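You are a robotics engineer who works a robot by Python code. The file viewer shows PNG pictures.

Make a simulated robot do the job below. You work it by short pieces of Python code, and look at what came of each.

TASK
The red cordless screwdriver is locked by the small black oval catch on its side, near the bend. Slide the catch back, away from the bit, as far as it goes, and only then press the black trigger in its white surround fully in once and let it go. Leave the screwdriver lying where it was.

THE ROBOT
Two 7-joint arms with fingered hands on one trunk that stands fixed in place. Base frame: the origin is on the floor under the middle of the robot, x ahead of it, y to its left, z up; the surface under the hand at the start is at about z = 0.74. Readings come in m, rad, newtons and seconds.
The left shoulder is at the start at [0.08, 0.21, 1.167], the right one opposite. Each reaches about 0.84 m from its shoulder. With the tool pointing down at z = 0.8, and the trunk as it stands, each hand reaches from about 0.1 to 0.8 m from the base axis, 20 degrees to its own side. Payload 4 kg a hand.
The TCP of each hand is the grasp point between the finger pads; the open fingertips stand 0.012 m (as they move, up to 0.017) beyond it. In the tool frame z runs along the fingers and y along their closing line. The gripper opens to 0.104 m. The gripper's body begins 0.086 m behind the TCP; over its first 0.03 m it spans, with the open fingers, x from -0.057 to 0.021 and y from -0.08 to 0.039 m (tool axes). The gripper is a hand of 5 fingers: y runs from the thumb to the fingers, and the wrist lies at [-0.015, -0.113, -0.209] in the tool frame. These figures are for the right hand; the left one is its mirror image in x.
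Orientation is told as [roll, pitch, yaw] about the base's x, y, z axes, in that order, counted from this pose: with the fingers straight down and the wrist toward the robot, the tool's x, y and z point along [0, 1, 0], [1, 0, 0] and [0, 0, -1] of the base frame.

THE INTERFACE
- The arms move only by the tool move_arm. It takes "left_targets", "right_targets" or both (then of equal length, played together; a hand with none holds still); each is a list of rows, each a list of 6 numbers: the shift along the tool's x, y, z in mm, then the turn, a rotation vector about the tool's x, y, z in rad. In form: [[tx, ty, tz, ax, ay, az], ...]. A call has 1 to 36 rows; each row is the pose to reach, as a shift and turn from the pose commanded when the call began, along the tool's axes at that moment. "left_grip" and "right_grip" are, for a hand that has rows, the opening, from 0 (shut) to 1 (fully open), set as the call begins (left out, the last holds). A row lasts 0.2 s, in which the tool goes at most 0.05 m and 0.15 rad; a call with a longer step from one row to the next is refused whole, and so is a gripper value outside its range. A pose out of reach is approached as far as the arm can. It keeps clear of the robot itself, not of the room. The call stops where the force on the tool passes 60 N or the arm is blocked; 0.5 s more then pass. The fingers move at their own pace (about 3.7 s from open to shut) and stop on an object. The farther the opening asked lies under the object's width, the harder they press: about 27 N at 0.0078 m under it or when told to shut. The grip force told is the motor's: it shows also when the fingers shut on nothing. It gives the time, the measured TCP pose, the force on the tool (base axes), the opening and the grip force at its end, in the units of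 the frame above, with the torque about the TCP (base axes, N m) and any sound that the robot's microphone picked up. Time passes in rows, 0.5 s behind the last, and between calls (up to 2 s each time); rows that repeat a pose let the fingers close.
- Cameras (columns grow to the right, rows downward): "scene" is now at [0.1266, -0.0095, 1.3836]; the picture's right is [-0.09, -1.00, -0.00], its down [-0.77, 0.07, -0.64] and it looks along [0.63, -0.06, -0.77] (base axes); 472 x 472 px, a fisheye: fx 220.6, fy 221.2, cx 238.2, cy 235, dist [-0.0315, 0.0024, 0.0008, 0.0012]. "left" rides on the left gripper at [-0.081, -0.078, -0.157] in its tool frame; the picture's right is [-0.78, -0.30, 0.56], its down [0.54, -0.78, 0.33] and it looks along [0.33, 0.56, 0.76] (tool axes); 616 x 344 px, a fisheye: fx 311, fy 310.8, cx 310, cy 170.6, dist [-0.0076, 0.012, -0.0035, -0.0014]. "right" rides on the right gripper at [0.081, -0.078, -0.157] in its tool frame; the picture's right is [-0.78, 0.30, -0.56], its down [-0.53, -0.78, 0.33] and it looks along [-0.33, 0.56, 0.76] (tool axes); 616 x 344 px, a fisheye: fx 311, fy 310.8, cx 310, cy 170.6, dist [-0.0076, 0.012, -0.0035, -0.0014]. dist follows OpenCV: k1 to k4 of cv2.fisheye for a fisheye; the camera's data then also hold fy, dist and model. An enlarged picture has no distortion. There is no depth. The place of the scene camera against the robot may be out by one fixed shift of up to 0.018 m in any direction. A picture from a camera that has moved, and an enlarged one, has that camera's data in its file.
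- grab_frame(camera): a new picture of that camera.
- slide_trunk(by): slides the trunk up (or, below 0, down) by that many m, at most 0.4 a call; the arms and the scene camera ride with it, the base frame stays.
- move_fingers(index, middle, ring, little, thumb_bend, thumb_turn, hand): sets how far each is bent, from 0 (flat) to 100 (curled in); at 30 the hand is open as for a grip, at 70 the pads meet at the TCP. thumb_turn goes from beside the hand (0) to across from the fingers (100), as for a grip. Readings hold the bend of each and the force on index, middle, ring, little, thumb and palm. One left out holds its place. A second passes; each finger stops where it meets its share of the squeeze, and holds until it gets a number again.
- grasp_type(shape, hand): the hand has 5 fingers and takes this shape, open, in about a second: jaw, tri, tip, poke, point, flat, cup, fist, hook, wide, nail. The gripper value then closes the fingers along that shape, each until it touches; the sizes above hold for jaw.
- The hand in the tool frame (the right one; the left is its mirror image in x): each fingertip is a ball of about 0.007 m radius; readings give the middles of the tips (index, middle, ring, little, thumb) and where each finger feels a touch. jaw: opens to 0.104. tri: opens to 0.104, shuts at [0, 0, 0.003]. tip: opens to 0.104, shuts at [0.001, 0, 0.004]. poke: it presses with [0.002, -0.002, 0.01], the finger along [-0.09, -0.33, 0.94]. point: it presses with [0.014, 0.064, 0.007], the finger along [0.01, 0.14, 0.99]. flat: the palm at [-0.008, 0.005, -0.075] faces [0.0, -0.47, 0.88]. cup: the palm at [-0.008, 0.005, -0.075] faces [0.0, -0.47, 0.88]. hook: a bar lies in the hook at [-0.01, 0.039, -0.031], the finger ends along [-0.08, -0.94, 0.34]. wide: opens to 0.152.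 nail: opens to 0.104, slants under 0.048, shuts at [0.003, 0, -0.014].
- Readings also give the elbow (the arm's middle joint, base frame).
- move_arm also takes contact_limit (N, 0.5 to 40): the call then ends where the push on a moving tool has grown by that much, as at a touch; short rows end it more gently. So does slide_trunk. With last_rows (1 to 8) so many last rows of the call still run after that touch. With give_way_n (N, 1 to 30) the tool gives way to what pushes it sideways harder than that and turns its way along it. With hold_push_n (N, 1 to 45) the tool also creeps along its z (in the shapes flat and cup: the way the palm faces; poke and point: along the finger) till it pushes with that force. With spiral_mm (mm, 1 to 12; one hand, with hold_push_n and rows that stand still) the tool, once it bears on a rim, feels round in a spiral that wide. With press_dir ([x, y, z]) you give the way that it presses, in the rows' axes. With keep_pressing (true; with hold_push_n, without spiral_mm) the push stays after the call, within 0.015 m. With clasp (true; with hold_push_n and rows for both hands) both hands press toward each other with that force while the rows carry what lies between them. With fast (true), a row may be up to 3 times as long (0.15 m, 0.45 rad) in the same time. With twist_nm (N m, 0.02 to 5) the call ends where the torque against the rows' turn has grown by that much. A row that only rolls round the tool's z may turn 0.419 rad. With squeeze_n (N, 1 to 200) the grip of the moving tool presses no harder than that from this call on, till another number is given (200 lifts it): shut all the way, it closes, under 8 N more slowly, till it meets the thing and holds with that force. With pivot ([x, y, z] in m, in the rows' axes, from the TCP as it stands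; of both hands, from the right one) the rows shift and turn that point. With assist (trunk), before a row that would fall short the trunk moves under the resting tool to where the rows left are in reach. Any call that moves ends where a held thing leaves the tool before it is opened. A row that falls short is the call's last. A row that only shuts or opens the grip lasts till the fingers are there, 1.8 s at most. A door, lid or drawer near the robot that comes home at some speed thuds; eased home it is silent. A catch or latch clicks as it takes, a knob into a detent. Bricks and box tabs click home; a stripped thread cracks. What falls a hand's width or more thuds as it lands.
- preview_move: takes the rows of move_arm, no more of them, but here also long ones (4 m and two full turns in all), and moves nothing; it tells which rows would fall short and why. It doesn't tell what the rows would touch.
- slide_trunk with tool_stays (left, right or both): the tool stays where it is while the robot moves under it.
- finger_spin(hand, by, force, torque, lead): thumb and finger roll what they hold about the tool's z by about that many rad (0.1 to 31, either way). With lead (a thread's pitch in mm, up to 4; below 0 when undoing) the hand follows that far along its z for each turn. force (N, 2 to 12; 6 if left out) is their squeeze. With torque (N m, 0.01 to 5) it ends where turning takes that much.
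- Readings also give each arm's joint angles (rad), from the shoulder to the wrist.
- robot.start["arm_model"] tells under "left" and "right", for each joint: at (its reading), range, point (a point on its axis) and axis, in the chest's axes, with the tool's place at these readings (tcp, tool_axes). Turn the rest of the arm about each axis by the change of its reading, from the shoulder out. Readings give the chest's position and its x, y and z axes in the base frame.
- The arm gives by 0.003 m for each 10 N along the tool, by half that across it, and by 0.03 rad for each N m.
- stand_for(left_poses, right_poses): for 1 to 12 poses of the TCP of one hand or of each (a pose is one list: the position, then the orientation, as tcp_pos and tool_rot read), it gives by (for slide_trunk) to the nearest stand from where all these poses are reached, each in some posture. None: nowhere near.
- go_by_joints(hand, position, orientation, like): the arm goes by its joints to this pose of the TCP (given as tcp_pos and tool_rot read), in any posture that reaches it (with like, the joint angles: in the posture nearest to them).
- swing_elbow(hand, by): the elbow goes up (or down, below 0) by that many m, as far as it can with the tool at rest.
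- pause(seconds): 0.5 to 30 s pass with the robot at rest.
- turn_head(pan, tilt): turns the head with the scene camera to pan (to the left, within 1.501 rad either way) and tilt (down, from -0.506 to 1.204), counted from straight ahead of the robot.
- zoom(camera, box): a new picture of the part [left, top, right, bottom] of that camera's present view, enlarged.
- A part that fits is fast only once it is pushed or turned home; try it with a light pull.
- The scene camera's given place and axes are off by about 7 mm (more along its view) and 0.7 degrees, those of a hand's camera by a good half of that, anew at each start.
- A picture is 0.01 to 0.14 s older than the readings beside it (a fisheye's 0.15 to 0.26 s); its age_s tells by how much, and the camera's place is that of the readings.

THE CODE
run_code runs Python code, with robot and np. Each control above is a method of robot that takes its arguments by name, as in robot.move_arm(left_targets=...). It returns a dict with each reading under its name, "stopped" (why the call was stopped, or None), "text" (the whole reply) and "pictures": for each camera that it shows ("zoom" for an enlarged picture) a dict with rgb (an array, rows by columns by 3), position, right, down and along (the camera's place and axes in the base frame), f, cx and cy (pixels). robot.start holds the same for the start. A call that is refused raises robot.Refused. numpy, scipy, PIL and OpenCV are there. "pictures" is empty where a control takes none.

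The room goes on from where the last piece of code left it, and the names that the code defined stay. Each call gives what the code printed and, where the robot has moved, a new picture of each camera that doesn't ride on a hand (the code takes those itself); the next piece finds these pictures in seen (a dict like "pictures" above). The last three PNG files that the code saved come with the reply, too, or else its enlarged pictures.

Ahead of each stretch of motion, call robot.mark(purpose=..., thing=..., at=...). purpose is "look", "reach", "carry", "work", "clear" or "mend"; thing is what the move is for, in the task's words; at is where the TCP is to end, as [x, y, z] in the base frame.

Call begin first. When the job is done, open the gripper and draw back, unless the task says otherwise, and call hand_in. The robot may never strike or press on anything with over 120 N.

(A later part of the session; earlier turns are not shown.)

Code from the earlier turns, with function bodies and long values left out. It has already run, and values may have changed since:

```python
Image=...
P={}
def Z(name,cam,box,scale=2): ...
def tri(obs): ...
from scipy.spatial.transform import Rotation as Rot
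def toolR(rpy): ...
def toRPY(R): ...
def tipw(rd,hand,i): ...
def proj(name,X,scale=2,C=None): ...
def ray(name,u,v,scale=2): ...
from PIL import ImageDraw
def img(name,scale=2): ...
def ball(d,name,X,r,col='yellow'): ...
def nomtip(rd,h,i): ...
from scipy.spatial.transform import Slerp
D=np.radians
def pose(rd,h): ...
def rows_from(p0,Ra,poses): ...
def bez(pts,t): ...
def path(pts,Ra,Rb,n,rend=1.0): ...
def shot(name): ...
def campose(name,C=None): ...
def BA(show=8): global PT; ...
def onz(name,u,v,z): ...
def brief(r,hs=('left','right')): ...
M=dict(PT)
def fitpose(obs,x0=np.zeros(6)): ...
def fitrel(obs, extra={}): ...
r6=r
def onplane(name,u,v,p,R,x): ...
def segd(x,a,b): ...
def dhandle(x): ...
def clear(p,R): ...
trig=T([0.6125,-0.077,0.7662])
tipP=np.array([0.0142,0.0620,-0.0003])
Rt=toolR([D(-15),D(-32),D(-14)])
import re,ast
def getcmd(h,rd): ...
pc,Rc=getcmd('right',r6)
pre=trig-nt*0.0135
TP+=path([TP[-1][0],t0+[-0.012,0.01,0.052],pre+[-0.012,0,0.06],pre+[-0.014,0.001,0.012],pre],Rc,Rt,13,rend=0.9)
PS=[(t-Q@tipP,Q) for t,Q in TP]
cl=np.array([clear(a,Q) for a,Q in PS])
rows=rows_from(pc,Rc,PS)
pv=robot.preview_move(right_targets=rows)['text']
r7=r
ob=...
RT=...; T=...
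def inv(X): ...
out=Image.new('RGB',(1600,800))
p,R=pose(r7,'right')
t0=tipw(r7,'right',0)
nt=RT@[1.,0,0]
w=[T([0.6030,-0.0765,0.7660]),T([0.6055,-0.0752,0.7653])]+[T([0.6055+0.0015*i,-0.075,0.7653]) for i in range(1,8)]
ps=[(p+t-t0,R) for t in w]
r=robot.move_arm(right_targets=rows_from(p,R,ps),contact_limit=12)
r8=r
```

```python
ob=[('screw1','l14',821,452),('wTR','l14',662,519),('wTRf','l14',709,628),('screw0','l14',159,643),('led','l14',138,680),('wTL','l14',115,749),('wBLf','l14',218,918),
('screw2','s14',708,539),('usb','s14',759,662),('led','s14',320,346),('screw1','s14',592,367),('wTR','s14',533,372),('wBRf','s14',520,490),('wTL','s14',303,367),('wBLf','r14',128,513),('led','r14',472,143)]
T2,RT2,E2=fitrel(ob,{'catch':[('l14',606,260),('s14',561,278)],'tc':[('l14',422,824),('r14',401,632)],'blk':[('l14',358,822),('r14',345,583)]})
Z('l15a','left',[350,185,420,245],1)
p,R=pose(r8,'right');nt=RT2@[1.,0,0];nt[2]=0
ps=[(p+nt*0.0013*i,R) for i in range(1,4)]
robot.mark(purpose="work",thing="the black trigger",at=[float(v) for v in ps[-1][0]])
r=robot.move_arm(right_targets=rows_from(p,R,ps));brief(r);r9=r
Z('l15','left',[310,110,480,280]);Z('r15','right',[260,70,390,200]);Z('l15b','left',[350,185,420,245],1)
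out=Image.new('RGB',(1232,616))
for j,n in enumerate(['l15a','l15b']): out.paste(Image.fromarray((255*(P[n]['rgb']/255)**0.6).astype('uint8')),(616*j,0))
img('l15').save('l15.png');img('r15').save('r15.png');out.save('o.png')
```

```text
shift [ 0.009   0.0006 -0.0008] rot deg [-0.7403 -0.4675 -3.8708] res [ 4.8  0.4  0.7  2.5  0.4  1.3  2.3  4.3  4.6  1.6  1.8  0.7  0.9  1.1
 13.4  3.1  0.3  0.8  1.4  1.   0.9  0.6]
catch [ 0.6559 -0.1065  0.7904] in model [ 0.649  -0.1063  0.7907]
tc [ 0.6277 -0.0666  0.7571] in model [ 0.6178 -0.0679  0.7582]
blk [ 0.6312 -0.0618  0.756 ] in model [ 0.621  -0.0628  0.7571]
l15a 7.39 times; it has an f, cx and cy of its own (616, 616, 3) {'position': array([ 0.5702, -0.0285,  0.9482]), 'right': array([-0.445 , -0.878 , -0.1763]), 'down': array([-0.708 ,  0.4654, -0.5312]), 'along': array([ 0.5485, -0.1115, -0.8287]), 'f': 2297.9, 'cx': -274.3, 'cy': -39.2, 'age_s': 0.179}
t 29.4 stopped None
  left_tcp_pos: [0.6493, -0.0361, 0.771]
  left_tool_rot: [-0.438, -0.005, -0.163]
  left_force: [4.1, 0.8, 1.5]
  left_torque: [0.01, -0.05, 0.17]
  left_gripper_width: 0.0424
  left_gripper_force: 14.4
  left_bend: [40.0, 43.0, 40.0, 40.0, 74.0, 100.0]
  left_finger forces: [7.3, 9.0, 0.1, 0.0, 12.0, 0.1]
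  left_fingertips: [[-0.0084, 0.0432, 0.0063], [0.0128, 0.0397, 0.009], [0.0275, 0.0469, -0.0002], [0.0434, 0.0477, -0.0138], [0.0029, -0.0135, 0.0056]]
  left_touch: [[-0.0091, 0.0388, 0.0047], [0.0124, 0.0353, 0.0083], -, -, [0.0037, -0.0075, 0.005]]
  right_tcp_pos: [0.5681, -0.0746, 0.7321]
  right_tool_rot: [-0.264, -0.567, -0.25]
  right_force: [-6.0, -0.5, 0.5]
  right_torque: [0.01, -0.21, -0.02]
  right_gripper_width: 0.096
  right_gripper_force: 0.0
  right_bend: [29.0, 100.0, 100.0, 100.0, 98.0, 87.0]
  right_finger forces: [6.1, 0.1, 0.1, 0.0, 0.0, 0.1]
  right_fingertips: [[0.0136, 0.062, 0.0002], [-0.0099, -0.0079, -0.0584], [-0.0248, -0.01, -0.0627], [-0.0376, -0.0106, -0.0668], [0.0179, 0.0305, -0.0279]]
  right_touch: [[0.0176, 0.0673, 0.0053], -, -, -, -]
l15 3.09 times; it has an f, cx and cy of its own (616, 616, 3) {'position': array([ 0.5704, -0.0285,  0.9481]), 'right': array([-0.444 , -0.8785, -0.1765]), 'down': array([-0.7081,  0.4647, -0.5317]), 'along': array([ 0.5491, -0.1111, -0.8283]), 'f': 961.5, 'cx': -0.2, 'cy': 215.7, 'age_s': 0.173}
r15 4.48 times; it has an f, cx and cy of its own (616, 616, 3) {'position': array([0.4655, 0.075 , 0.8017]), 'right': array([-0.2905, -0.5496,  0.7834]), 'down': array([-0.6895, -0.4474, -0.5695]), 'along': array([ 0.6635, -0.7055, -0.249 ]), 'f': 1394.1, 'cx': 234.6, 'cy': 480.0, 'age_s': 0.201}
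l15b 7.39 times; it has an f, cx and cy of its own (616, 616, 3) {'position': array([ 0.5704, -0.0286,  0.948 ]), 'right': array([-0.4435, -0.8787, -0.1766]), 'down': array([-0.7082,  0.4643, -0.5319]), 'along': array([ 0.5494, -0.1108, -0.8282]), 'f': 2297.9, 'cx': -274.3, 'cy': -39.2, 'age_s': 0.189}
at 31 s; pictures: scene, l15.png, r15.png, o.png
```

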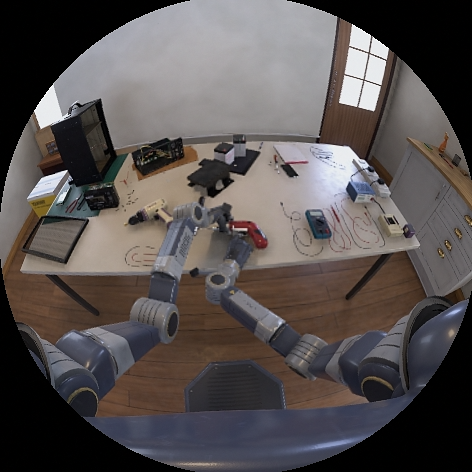

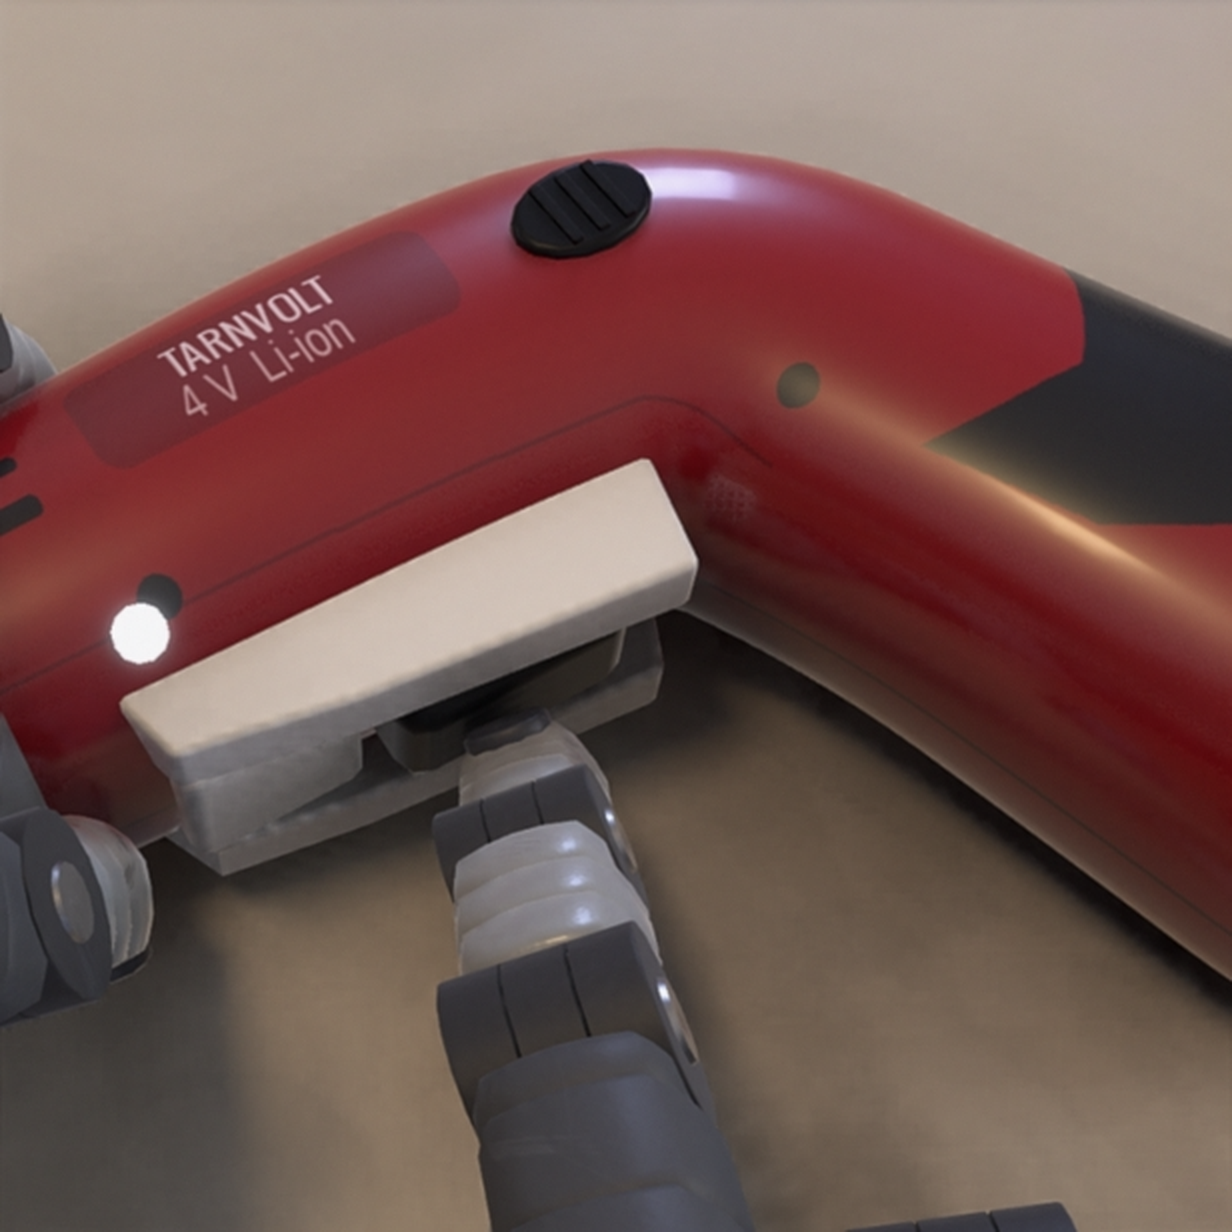

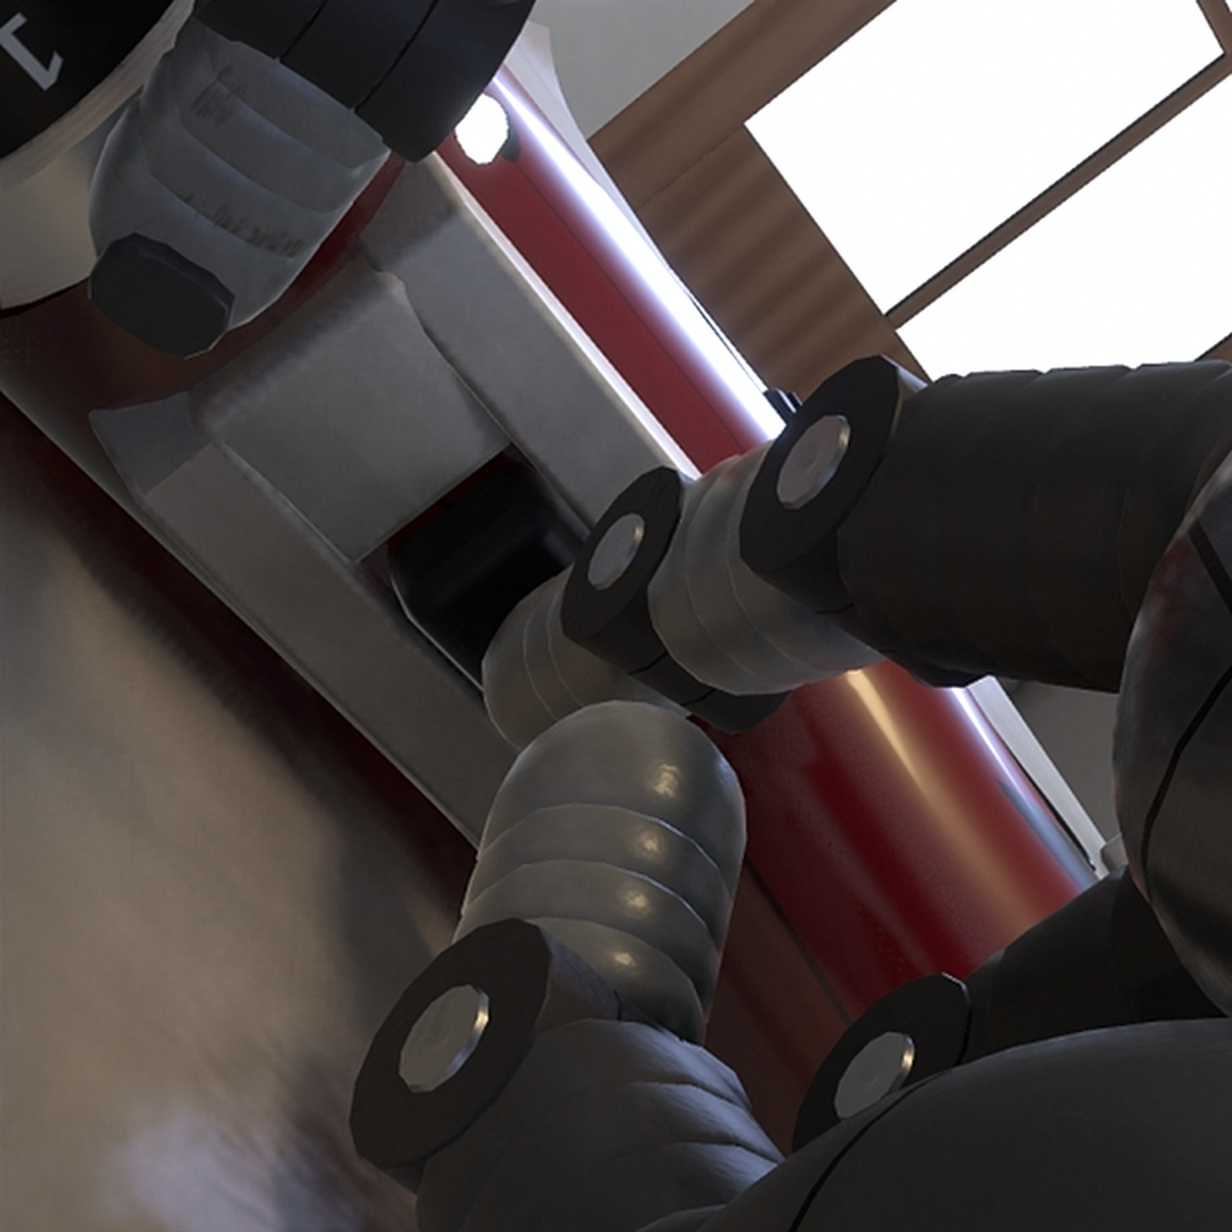

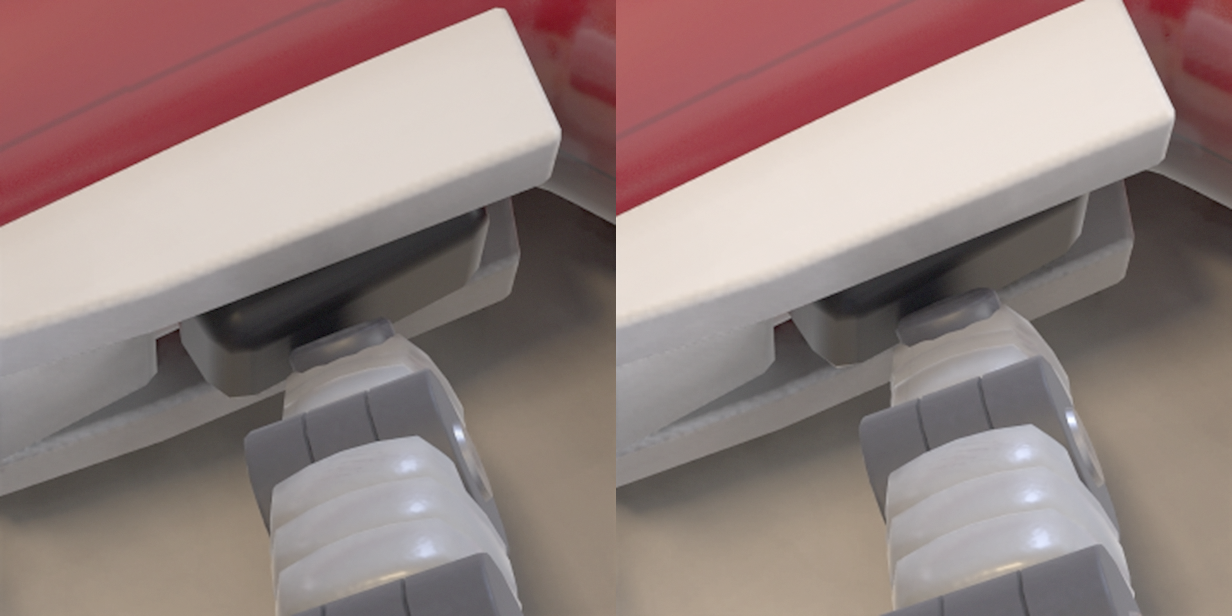

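```python
import cv2
obs={'l13':[('screw1',824,457),('wTR',666,521),('wTRf',708,630),('screw0',156,630),('led',134,665),('wTL',110,733),('wBLf',210,909),('wBRf',663,762)],
'l14':[('screw1',821,452),('wTR',662,519),('wTRf',709,628),('screw0',159,643),('led',138,680),('wTL',115,749),('wBLf',218,918),('wBRf',665,759)],
'l15':[('screw1',798,385),('wTR',647,459),('wTRf',697,564),('screw0',159,596),('led',140,633),('wTL',120,701),('wBLf',223,875),('wBRf',655,702)]}
out=Image.new('RGB',(1500,1500))
for j,(n,o) in enumerate(obs.items()):
    Tn,_=fitpose([(k,n,u,v) for k,u,v in o])
    ys=np.linspace(-0.055,-0.105,1500,endpoint=False);xs=0.626-np.arange(500)/30000
    Y,X=np.meshgrid(ys,xs);W=Tn(np.c_[X.ravel(),Y.ravel(),np.full(X.size,0.7585)])
    q=proj(n,W,scale=1).reshape(500,1500,2).astype('float32')
    im=cv2.remap(P[n]['rgb'],q[...,0],q[...,1],cv2.INTER_CUBIC)
    im=Image.fromarray(np.clip(255*(im/140)**0.7,0,255).astype('uint8'));d=ImageDraw.Draw(im)
    for k in range(0,17,2):
        for x0 in (0,420,1000): d.line([(x0,k*30),(x0+40,k*30)],fill='yellow')
        d.text((45,k*30),str(626-k),fill='yellow')
    out.paste(im,(0,500*j))
out.save('o.png')
Z('l16','left',[310,110,480,280])
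print(r9['text'][-200:])
```

```text
shift [ 0.0051 -0.0019 -0.002 ] rot deg [-0.0487  0.4331 -6.3049] res [0.4 0.9 1.6 0.2 0.7 0.8 1.2 1. ]
shift [ 0.0087  0.0007 -0.0005] rot deg [-0.5627 -0.2185 -4.1929] res [2.  1.8 2.  1.1 1.5 1.7 1.7 2. ]
shift [ 0.0127 -0.0017 -0.0009] rot deg [-0.1121  0.3964 -1.8059] res [2.2 1.4 2.4 0.8 1.5 0.6 1.  1.8]
l16 3.09 times; it has an f, cx and cy of its own (616, 616, 3) {'position': array([ 0.5704, -0.0286,  0.948 ]), 'right': array([-0.4435, -0.8787, -0.1766]), 'down': array([-0.7082,  0.4643, -0.5319]), 'along': array([ 0.5494, -0.1108, -0.8282]), 'f': 961.5, 'cx': -0.2, 'cy': 215.7, 'age_s': 0.173}
2]
trunk travel left (down, up): [-0.542, 0.298]
chest position: [0.0018, -0.0011, 1.1682]
chest axes: [[1.0, 0.0, -0.0023], [0.0, 1.0, -0.0001], [0.0023, 0.0001, 1.0]]
head pan, tilt: [-0.094, 0.878]
at 33 s; pictures: o.png, l16.png
```

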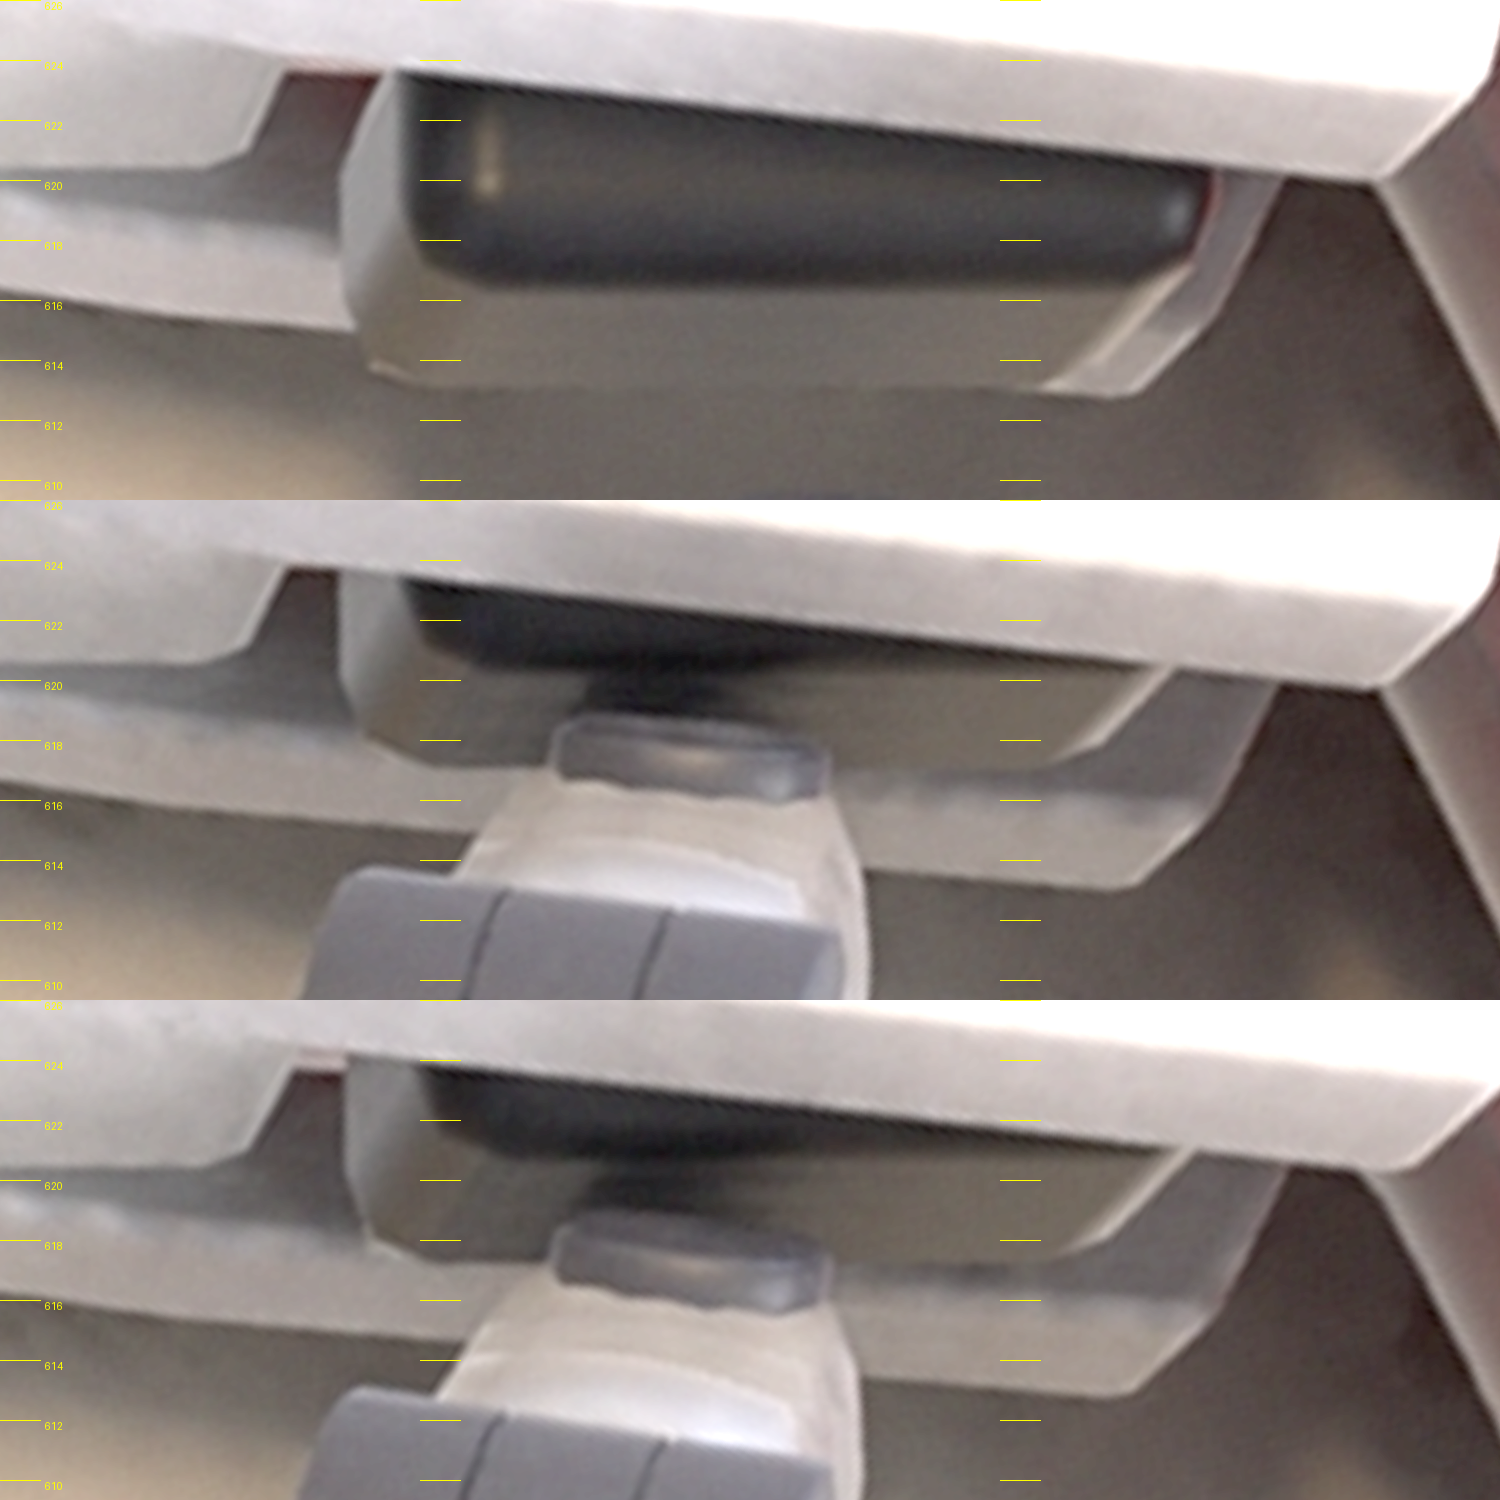

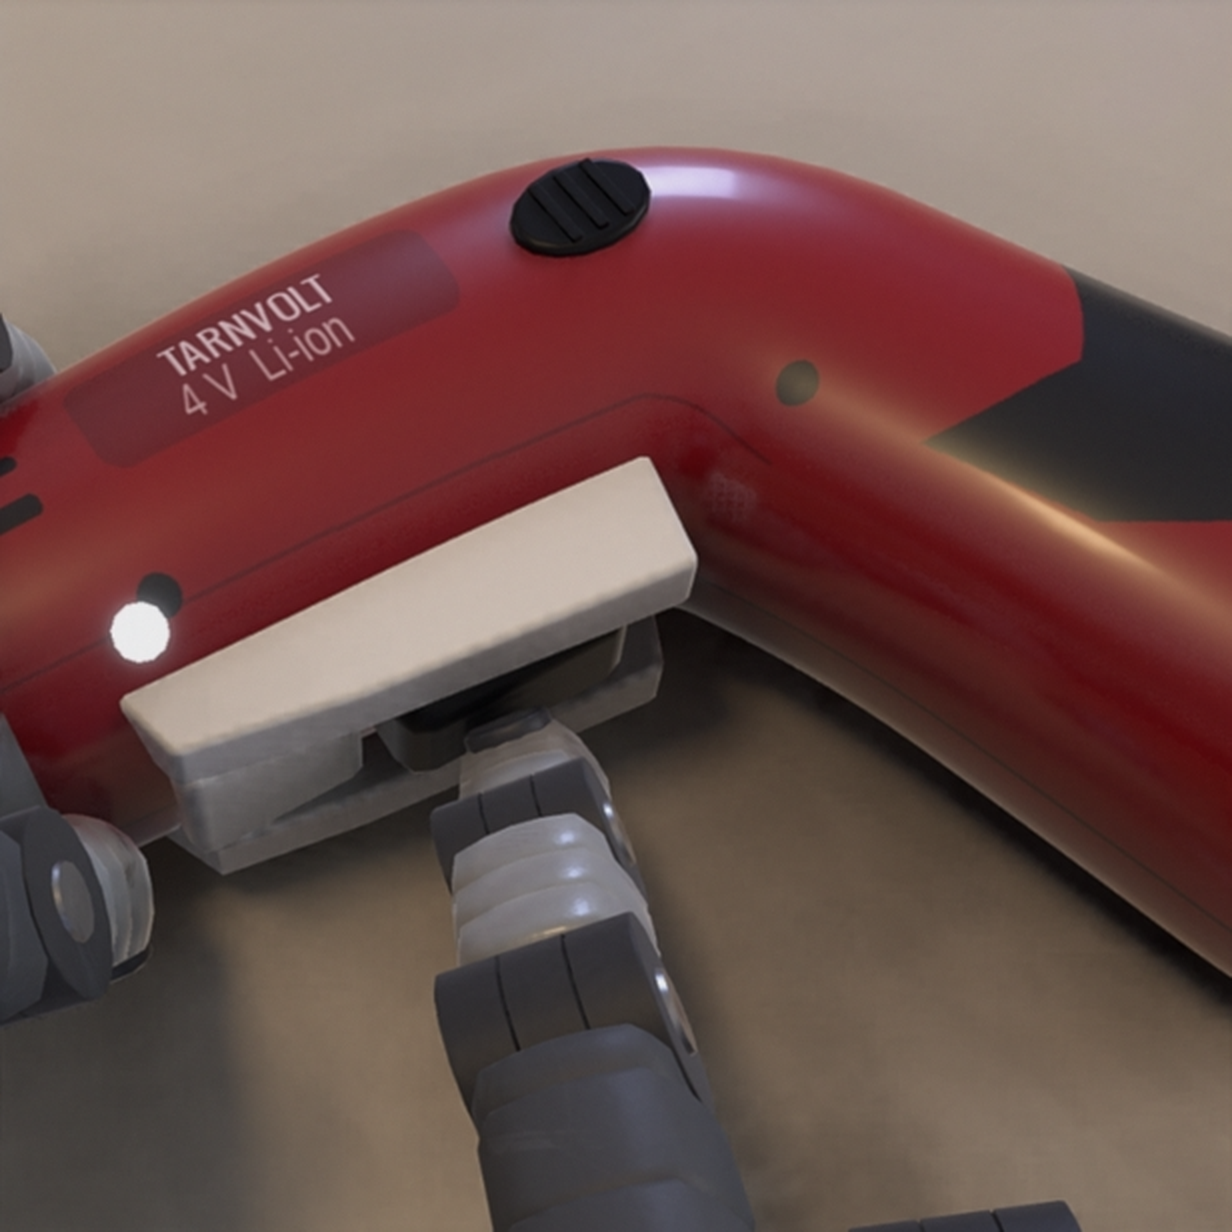

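```python
p,R=pose(r9,'right');nt=np.array([0.9995,-0.03,0])
ps=[(p+nt*0.0017*i,R) for i in range(1,4)]
robot.mark(purpose="work",thing="the black trigger",at=[float(v) for v in ps[-1][0]])
r=robot.move_arm(right_targets=rows_from(p,R,ps));r10=r
Z('l17','left',[310,110,480,280]);Z('r17','right',[260,70,390,200]);brief(r)
```

```text
l17 3.09 times; it has an f, cx and cy of its own (616, 616, 3) {'position': array([ 0.5731, -0.0284,  0.9477]), 'right': array([-0.4404, -0.88  , -0.1779]), 'down': array([-0.7087,  0.4623, -0.5329]), 'along': array([ 0.5512, -0.1087, -0.8272]), 'f': 961.5, 'cx': -0.2, 'cy': 215.7, 'age_s': 0.169}
r17 4.48 times; it has an f, cx and cy of its own (616, 616, 3) {'position': array([0.4699, 0.0739, 0.8021]), 'right': array([-0.2935, -0.5487,  0.7828]), 'down': array([-0.6891, -0.4461, -0.5711]), 'along': array([ 0.6625, -0.7071, -0.2471]), 'f': 1394.1, 'cx': 234.6, 'cy': 480.0, 'age_s': 0.187}
t 34.0 stopped None
  left_tcp_pos: [0.6496, -0.0351, 0.7706]
  left_tool_rot: [-0.438, -0.007, -0.161]
  left_force: [7.3, 2.1, 0.6]
  left_torque: [-0.03, -0.09, 0.24]
  left_gripper_width: 0.0424
  left_gripper_force: 14.7
  left_bend: [39.0, 42.0, 40.0, 40.0, 75.0, 100.0]
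  left_finger forces: [8.4, 9.6, 0.0, 0.1, 10.7, 0.0]
  left_fingertips: [[-0.0076, 0.0441, 0.0075], [0.0132, 0.0406, 0.0099], [0.0275, 0.0469, -0.0002], [0.0434, 0.0477, -0.0138], [0.0021, -0.0126, 0.0059]]
  left_touch: [[-0.0086, 0.04, 0.005], [0.0117, 0.0365, 0.0077], -, -, [0.0029, -0.0064, 0.0048]]
  right_tcp_pos: [0.5726, -0.0755, 0.7336]
  right_tool_rot: [-0.263, -0.567, -0.249]
  right_force: [-8.4, -1.4, 0.4]
  right_torque: [0.02, -0.3, -0.1]
  right_gripper_width: 0.096
  right_gripper_force: 0.1
  right_bend: [29.0, 100.0, 100.0, 100.0, 98.0, 87.0]
  right_finger forces: [8.7, 0.1, 0.0, 0.0, 0.0, 0.0]
  right_fingertips: [[0.013, 0.0618, -0.0002], [-0.0099, -0.0079, -0.0584], [-0.0248, -0.01, -0.0627], [-0.0376, -0.0106, -0.0668], [0.0179, 0.0305, -0.0279]]
  right_touch: [[0.0178, 0.0674, 0.0054], -, -, -, -]
at 35 s; pictures: scene, l17.png, r17.png
```

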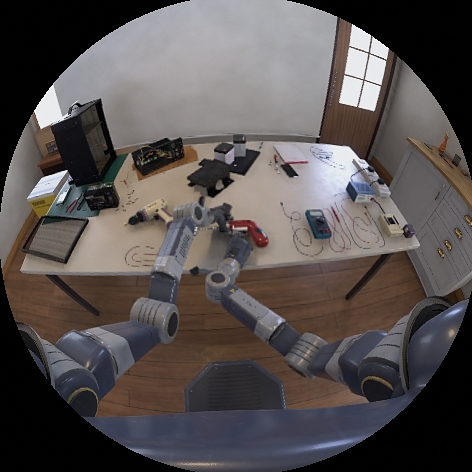

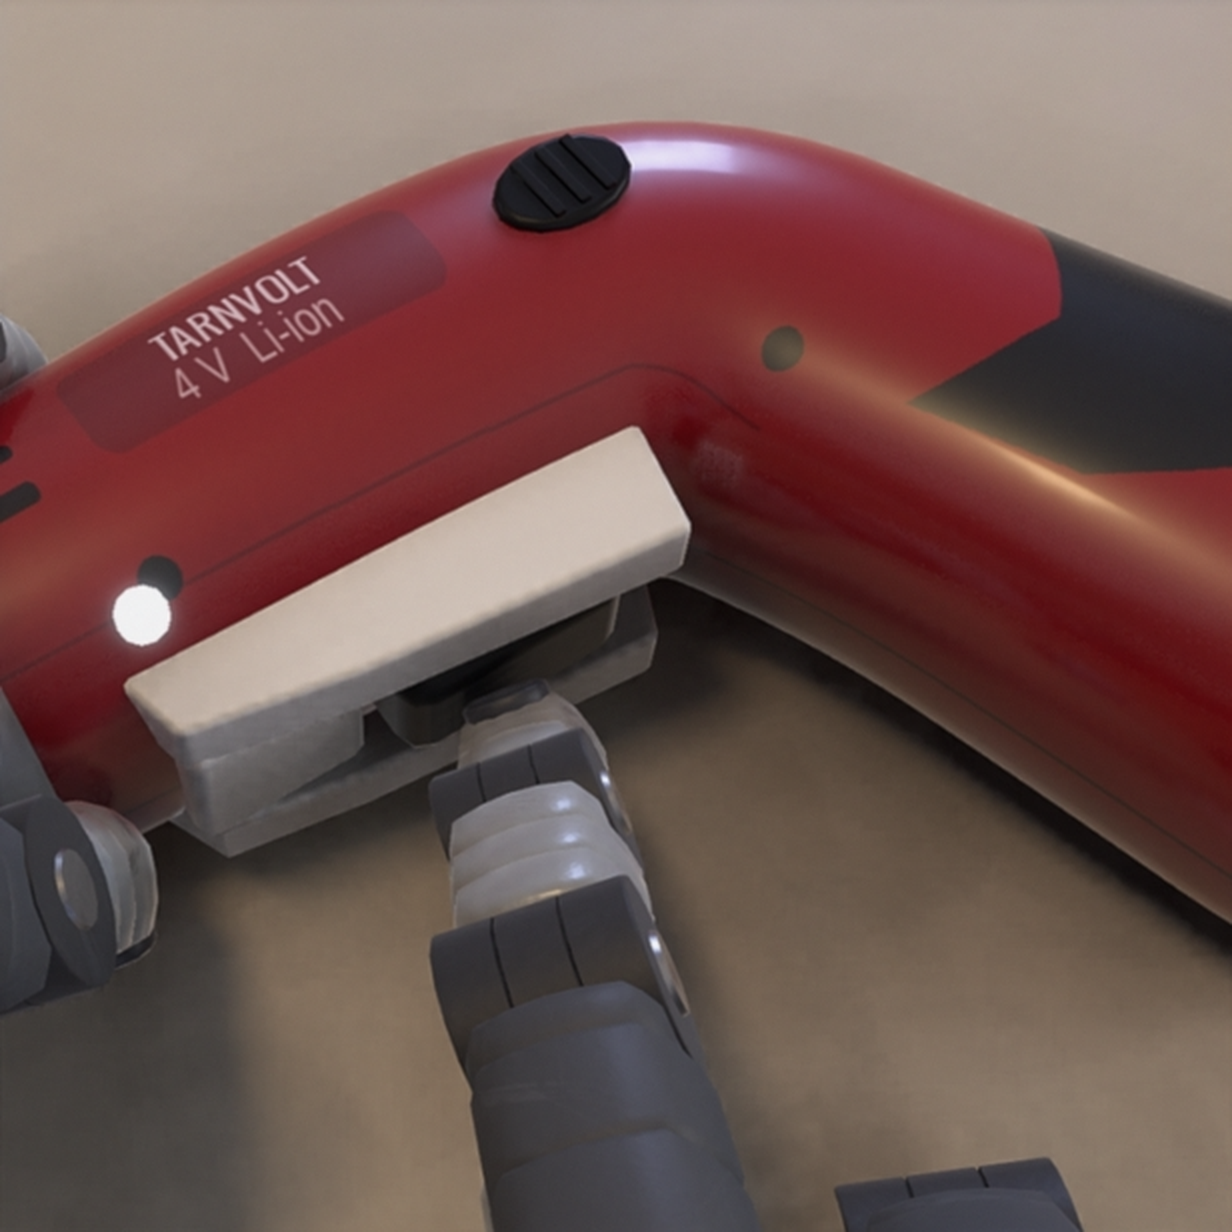

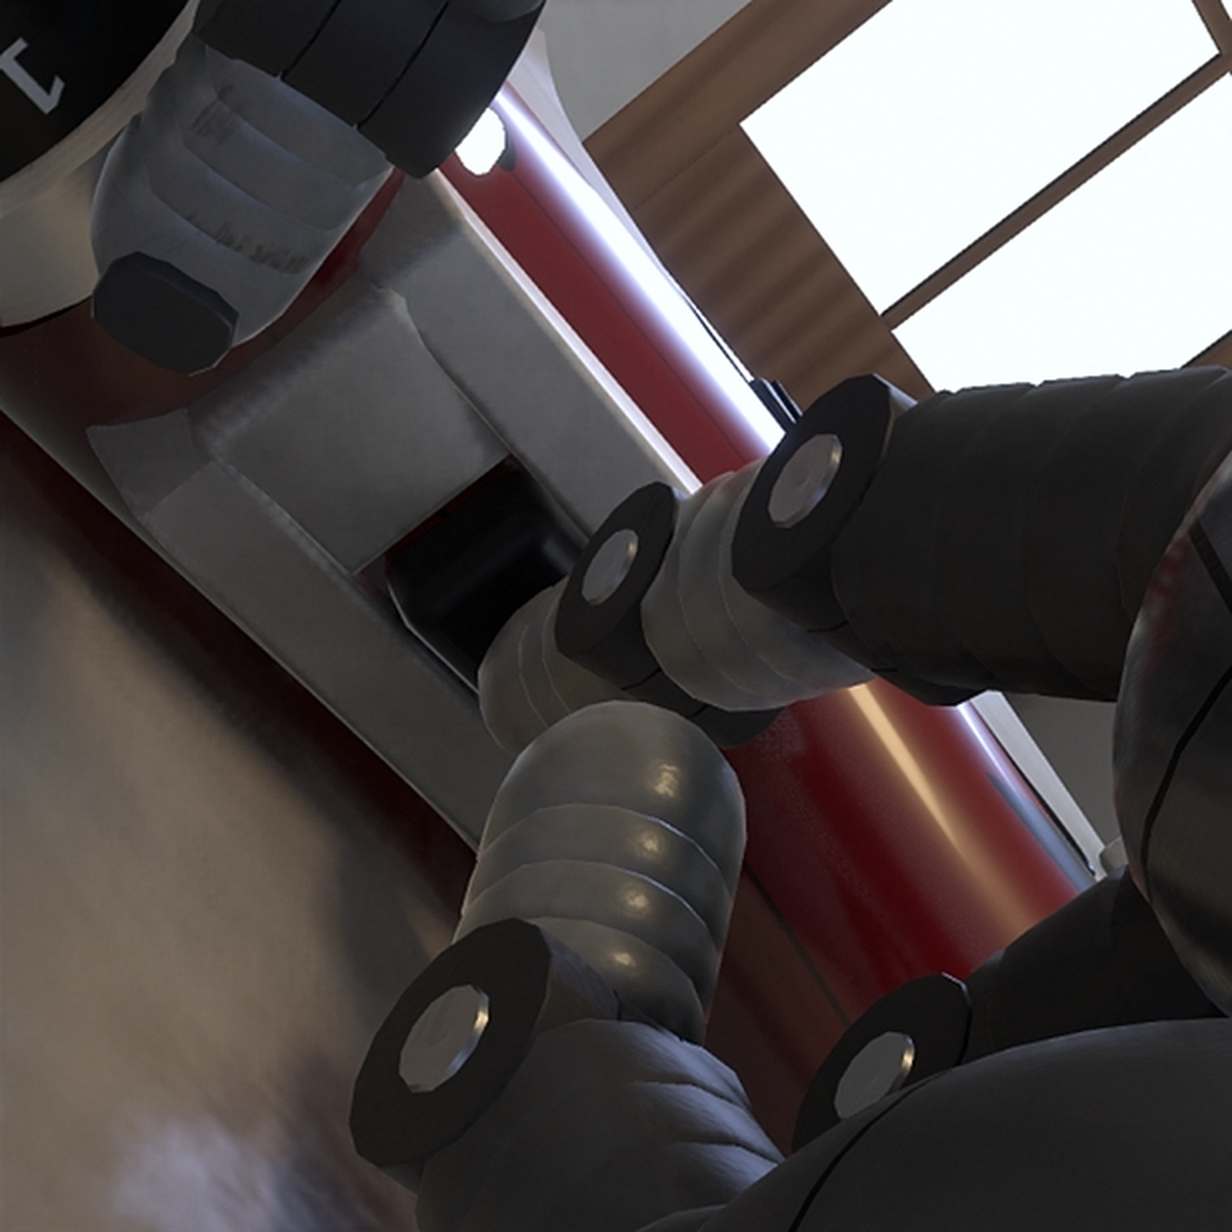

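```python
o=[('screw1',782,349),('wTR',635,426),('wTRf',691,526),('screw0',160,578),('led',142,615),('wTL',124,684),('wBLf',230,857),('wBRf',650,668)]
T,RT=fitpose([(k,'l17',u,v) for k,u,v in o])
p,R=pose(r10,'right');t0=p+R@tipP
Re=toolR([0,D(-12),D(5)]);te=np.array([0.55,-0.20,0.92])
TP=[(t0-nt*0.008,R),(t0-nt*0.02,R)]
rest=path([TP[-1][0],t0+[-0.06,0,0.01],t0+[-0.06,0,0.11],te],R,Re,12)
sl=Slerp([0,1],Rot.from_matrix([R,Re]))
for i in range(1,12):
    t=i/11;s=1-(1-t)**1.6 if False else (0.6*t+1.8*t*t-1.4*t**3);tr=np.clip((t-0.1)/0.9,0,1)
    TP.append((bez([t0-nt*0.02,t0+[-0.075,0,0.01],t0+[-0.065,0,0.11],te],s),sl(tr*tr*(3-2*tr)).as_matrix()))
PS=[(t-Q@tipP,Q) for t,Q in TP]
cl=np.array([clear(a,Q) for a,Q in PS]);print(np.c_[np.array([t for t,_ in TP]),cl])
rows=rows_from(p,R,PS);pv=robot.preview_move(right_targets=rows)['text'];print(pv)
assert cl.min()>0.005 and 'every row' in pv
robot.mark(purpose="clear",thing="the black trigger",at=[float(v) for v in PS[-1][0]])
r=robot.move_arm(right_targets=rows);brief(r);r11=r
Z('l18','left',[310,110,480,280]);Z('s18','scene',[212,205,274,267])
```

```text
shift [ 0.0187 -0.0025 -0.0012] rot deg [-0.1769  0.4048  0.6787] res [1.3 2.  1.  0.9 1.  0.6 0.4 0.8]
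[[ 0.6205 -0.0752  0.764   0.0071  0.0284  0.0766  0.1721]
 [ 0.6085 -0.0749  0.764   0.0071  0.0331  0.0762  0.1785]
 [ 0.5981 -0.075   0.7673  0.0104  0.0394  0.0729  0.182 ]
 [ 0.5867 -0.0756  0.7752  0.0189  0.048   0.0636  0.1819]
 [ 0.5765 -0.0777  0.7889  0.0344  0.0569  0.047   0.1754]
 [ 0.5686 -0.0827  0.8081  0.0565  0.0663  0.0304  0.1643]
 [ 0.5632 -0.0922  0.8311  0.0829  0.0787  0.0285  0.1524]
 [ 0.5596 -0.1074  0.8552  0.1107  0.094   0.0519  0.1453]
 [ 0.5571 -0.128   0.8776  0.1367  0.1092  0.0925  0.1479]
 [ 0.5548 -0.1519  0.8961  0.1582  0.1262  0.1378  0.1608]
 [ 0.5525 -0.1753  0.9095  0.1739  0.1424  0.1787  0.1791]
 [ 0.5507 -0.1931  0.9174  0.1834  0.1548  0.2078  0.1953]
 [ 0.55   -0.2     0.92    0.1866  0.1596  0.2188  0.2019]]
every row is in reach
right fingertips at the last pose, as now bent (base frame): [[0.555, -0.2, 0.922], [0.477, -0.232, 0.962], [0.475, -0.247, 0.967], [0.475, -0.259, 0.97], [0.517, -0.2, 0.939]]
t 39.9 stopped None
  left_tcp_pos: [0.6481, -0.0371, 0.7717]
  left_tool_rot: [-0.438, -0.004, -0.167]
  left_force: [1.6, 1.0, 2.3]
  left_torque: [-0.02, -0.07, 0.1]
  left_gripper_width: 0.0425
  left_gripper_force: 13.8
  left_bend: [40.0, 42.0, 40.0, 40.0, 75.0, 100.0]
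  left_finger forces: [6.2, 7.7, 0.0, 0.1, 12.7, 0.1]
  left_fingertips: [[-0.0087, 0.0428, 0.0069], [0.0118, 0.0409, 0.0092], [0.0276, 0.0471, 0.0002], [0.0434, 0.0477, -0.0138], [0.0031, -0.0128, 0.0055]]
  left_touch: [[-0.0091, 0.0393, 0.0042], [0.0115, 0.0356, 0.0069], -, -, [0.0035, -0.0074, 0.0045]]
  right_tcp_pos: [0.4955, -0.2211, 0.9072]
  right_tool_rot: [0.0, -0.205, 0.092]
  right_force: [-0.3, -0.3, -0.6]
  right_torque: [0.01, 0.0, 0.02]
  right_gripper_width: 0.096
  right_gripper_force: 0.1
  right_bend: [29.0, 100.0, 100.0, 100.0, 98.0, 87.0]
  right_finger forces: [0.1, 0.0, 0.0, 0.0, 0.0, 0.0]
  right_fingertips: [[0.0136, 0.0638, -0.0004], [-0.0099, -0.0079, -0.0584], [-0.0248, -0.01, -0.0627], [-0.0376, -0.0106, -0.0668], [0.0179, 0.0305, -0.0279]]
l18 3.09 times; it has an f, cx and cy of its own (616, 616, 3) {'position': array([ 0.5693, -0.0296,  0.9474]), 'right': array([-0.4476, -0.8766, -0.1766]), 'down': array([-0.7064,  0.4678, -0.5313]), 'along': array([ 0.5483, -0.1131, -0.8286]), 'f': 961.5, 'cx': -0.2, 'cy': 215.7, 'age_s': 0.193}
s18 7.50 times; it has an f, cx and cy of its own (472, 472, 3) {'position': array([ 0.1265, -0.0094,  1.3836]), 'right': array([-0.0945, -0.9955, -0.0002]), 'down': array([-0.7675,  0.073 , -0.6369]), 'along': array([ 0.6341, -0.06  , -0.7709]), 'f': 1655.4, 'cx': 198.5, 'cy': 227.8, 'age_s': 0.235}
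at 40 s; pictures: scene, l18.png, s18.png
```

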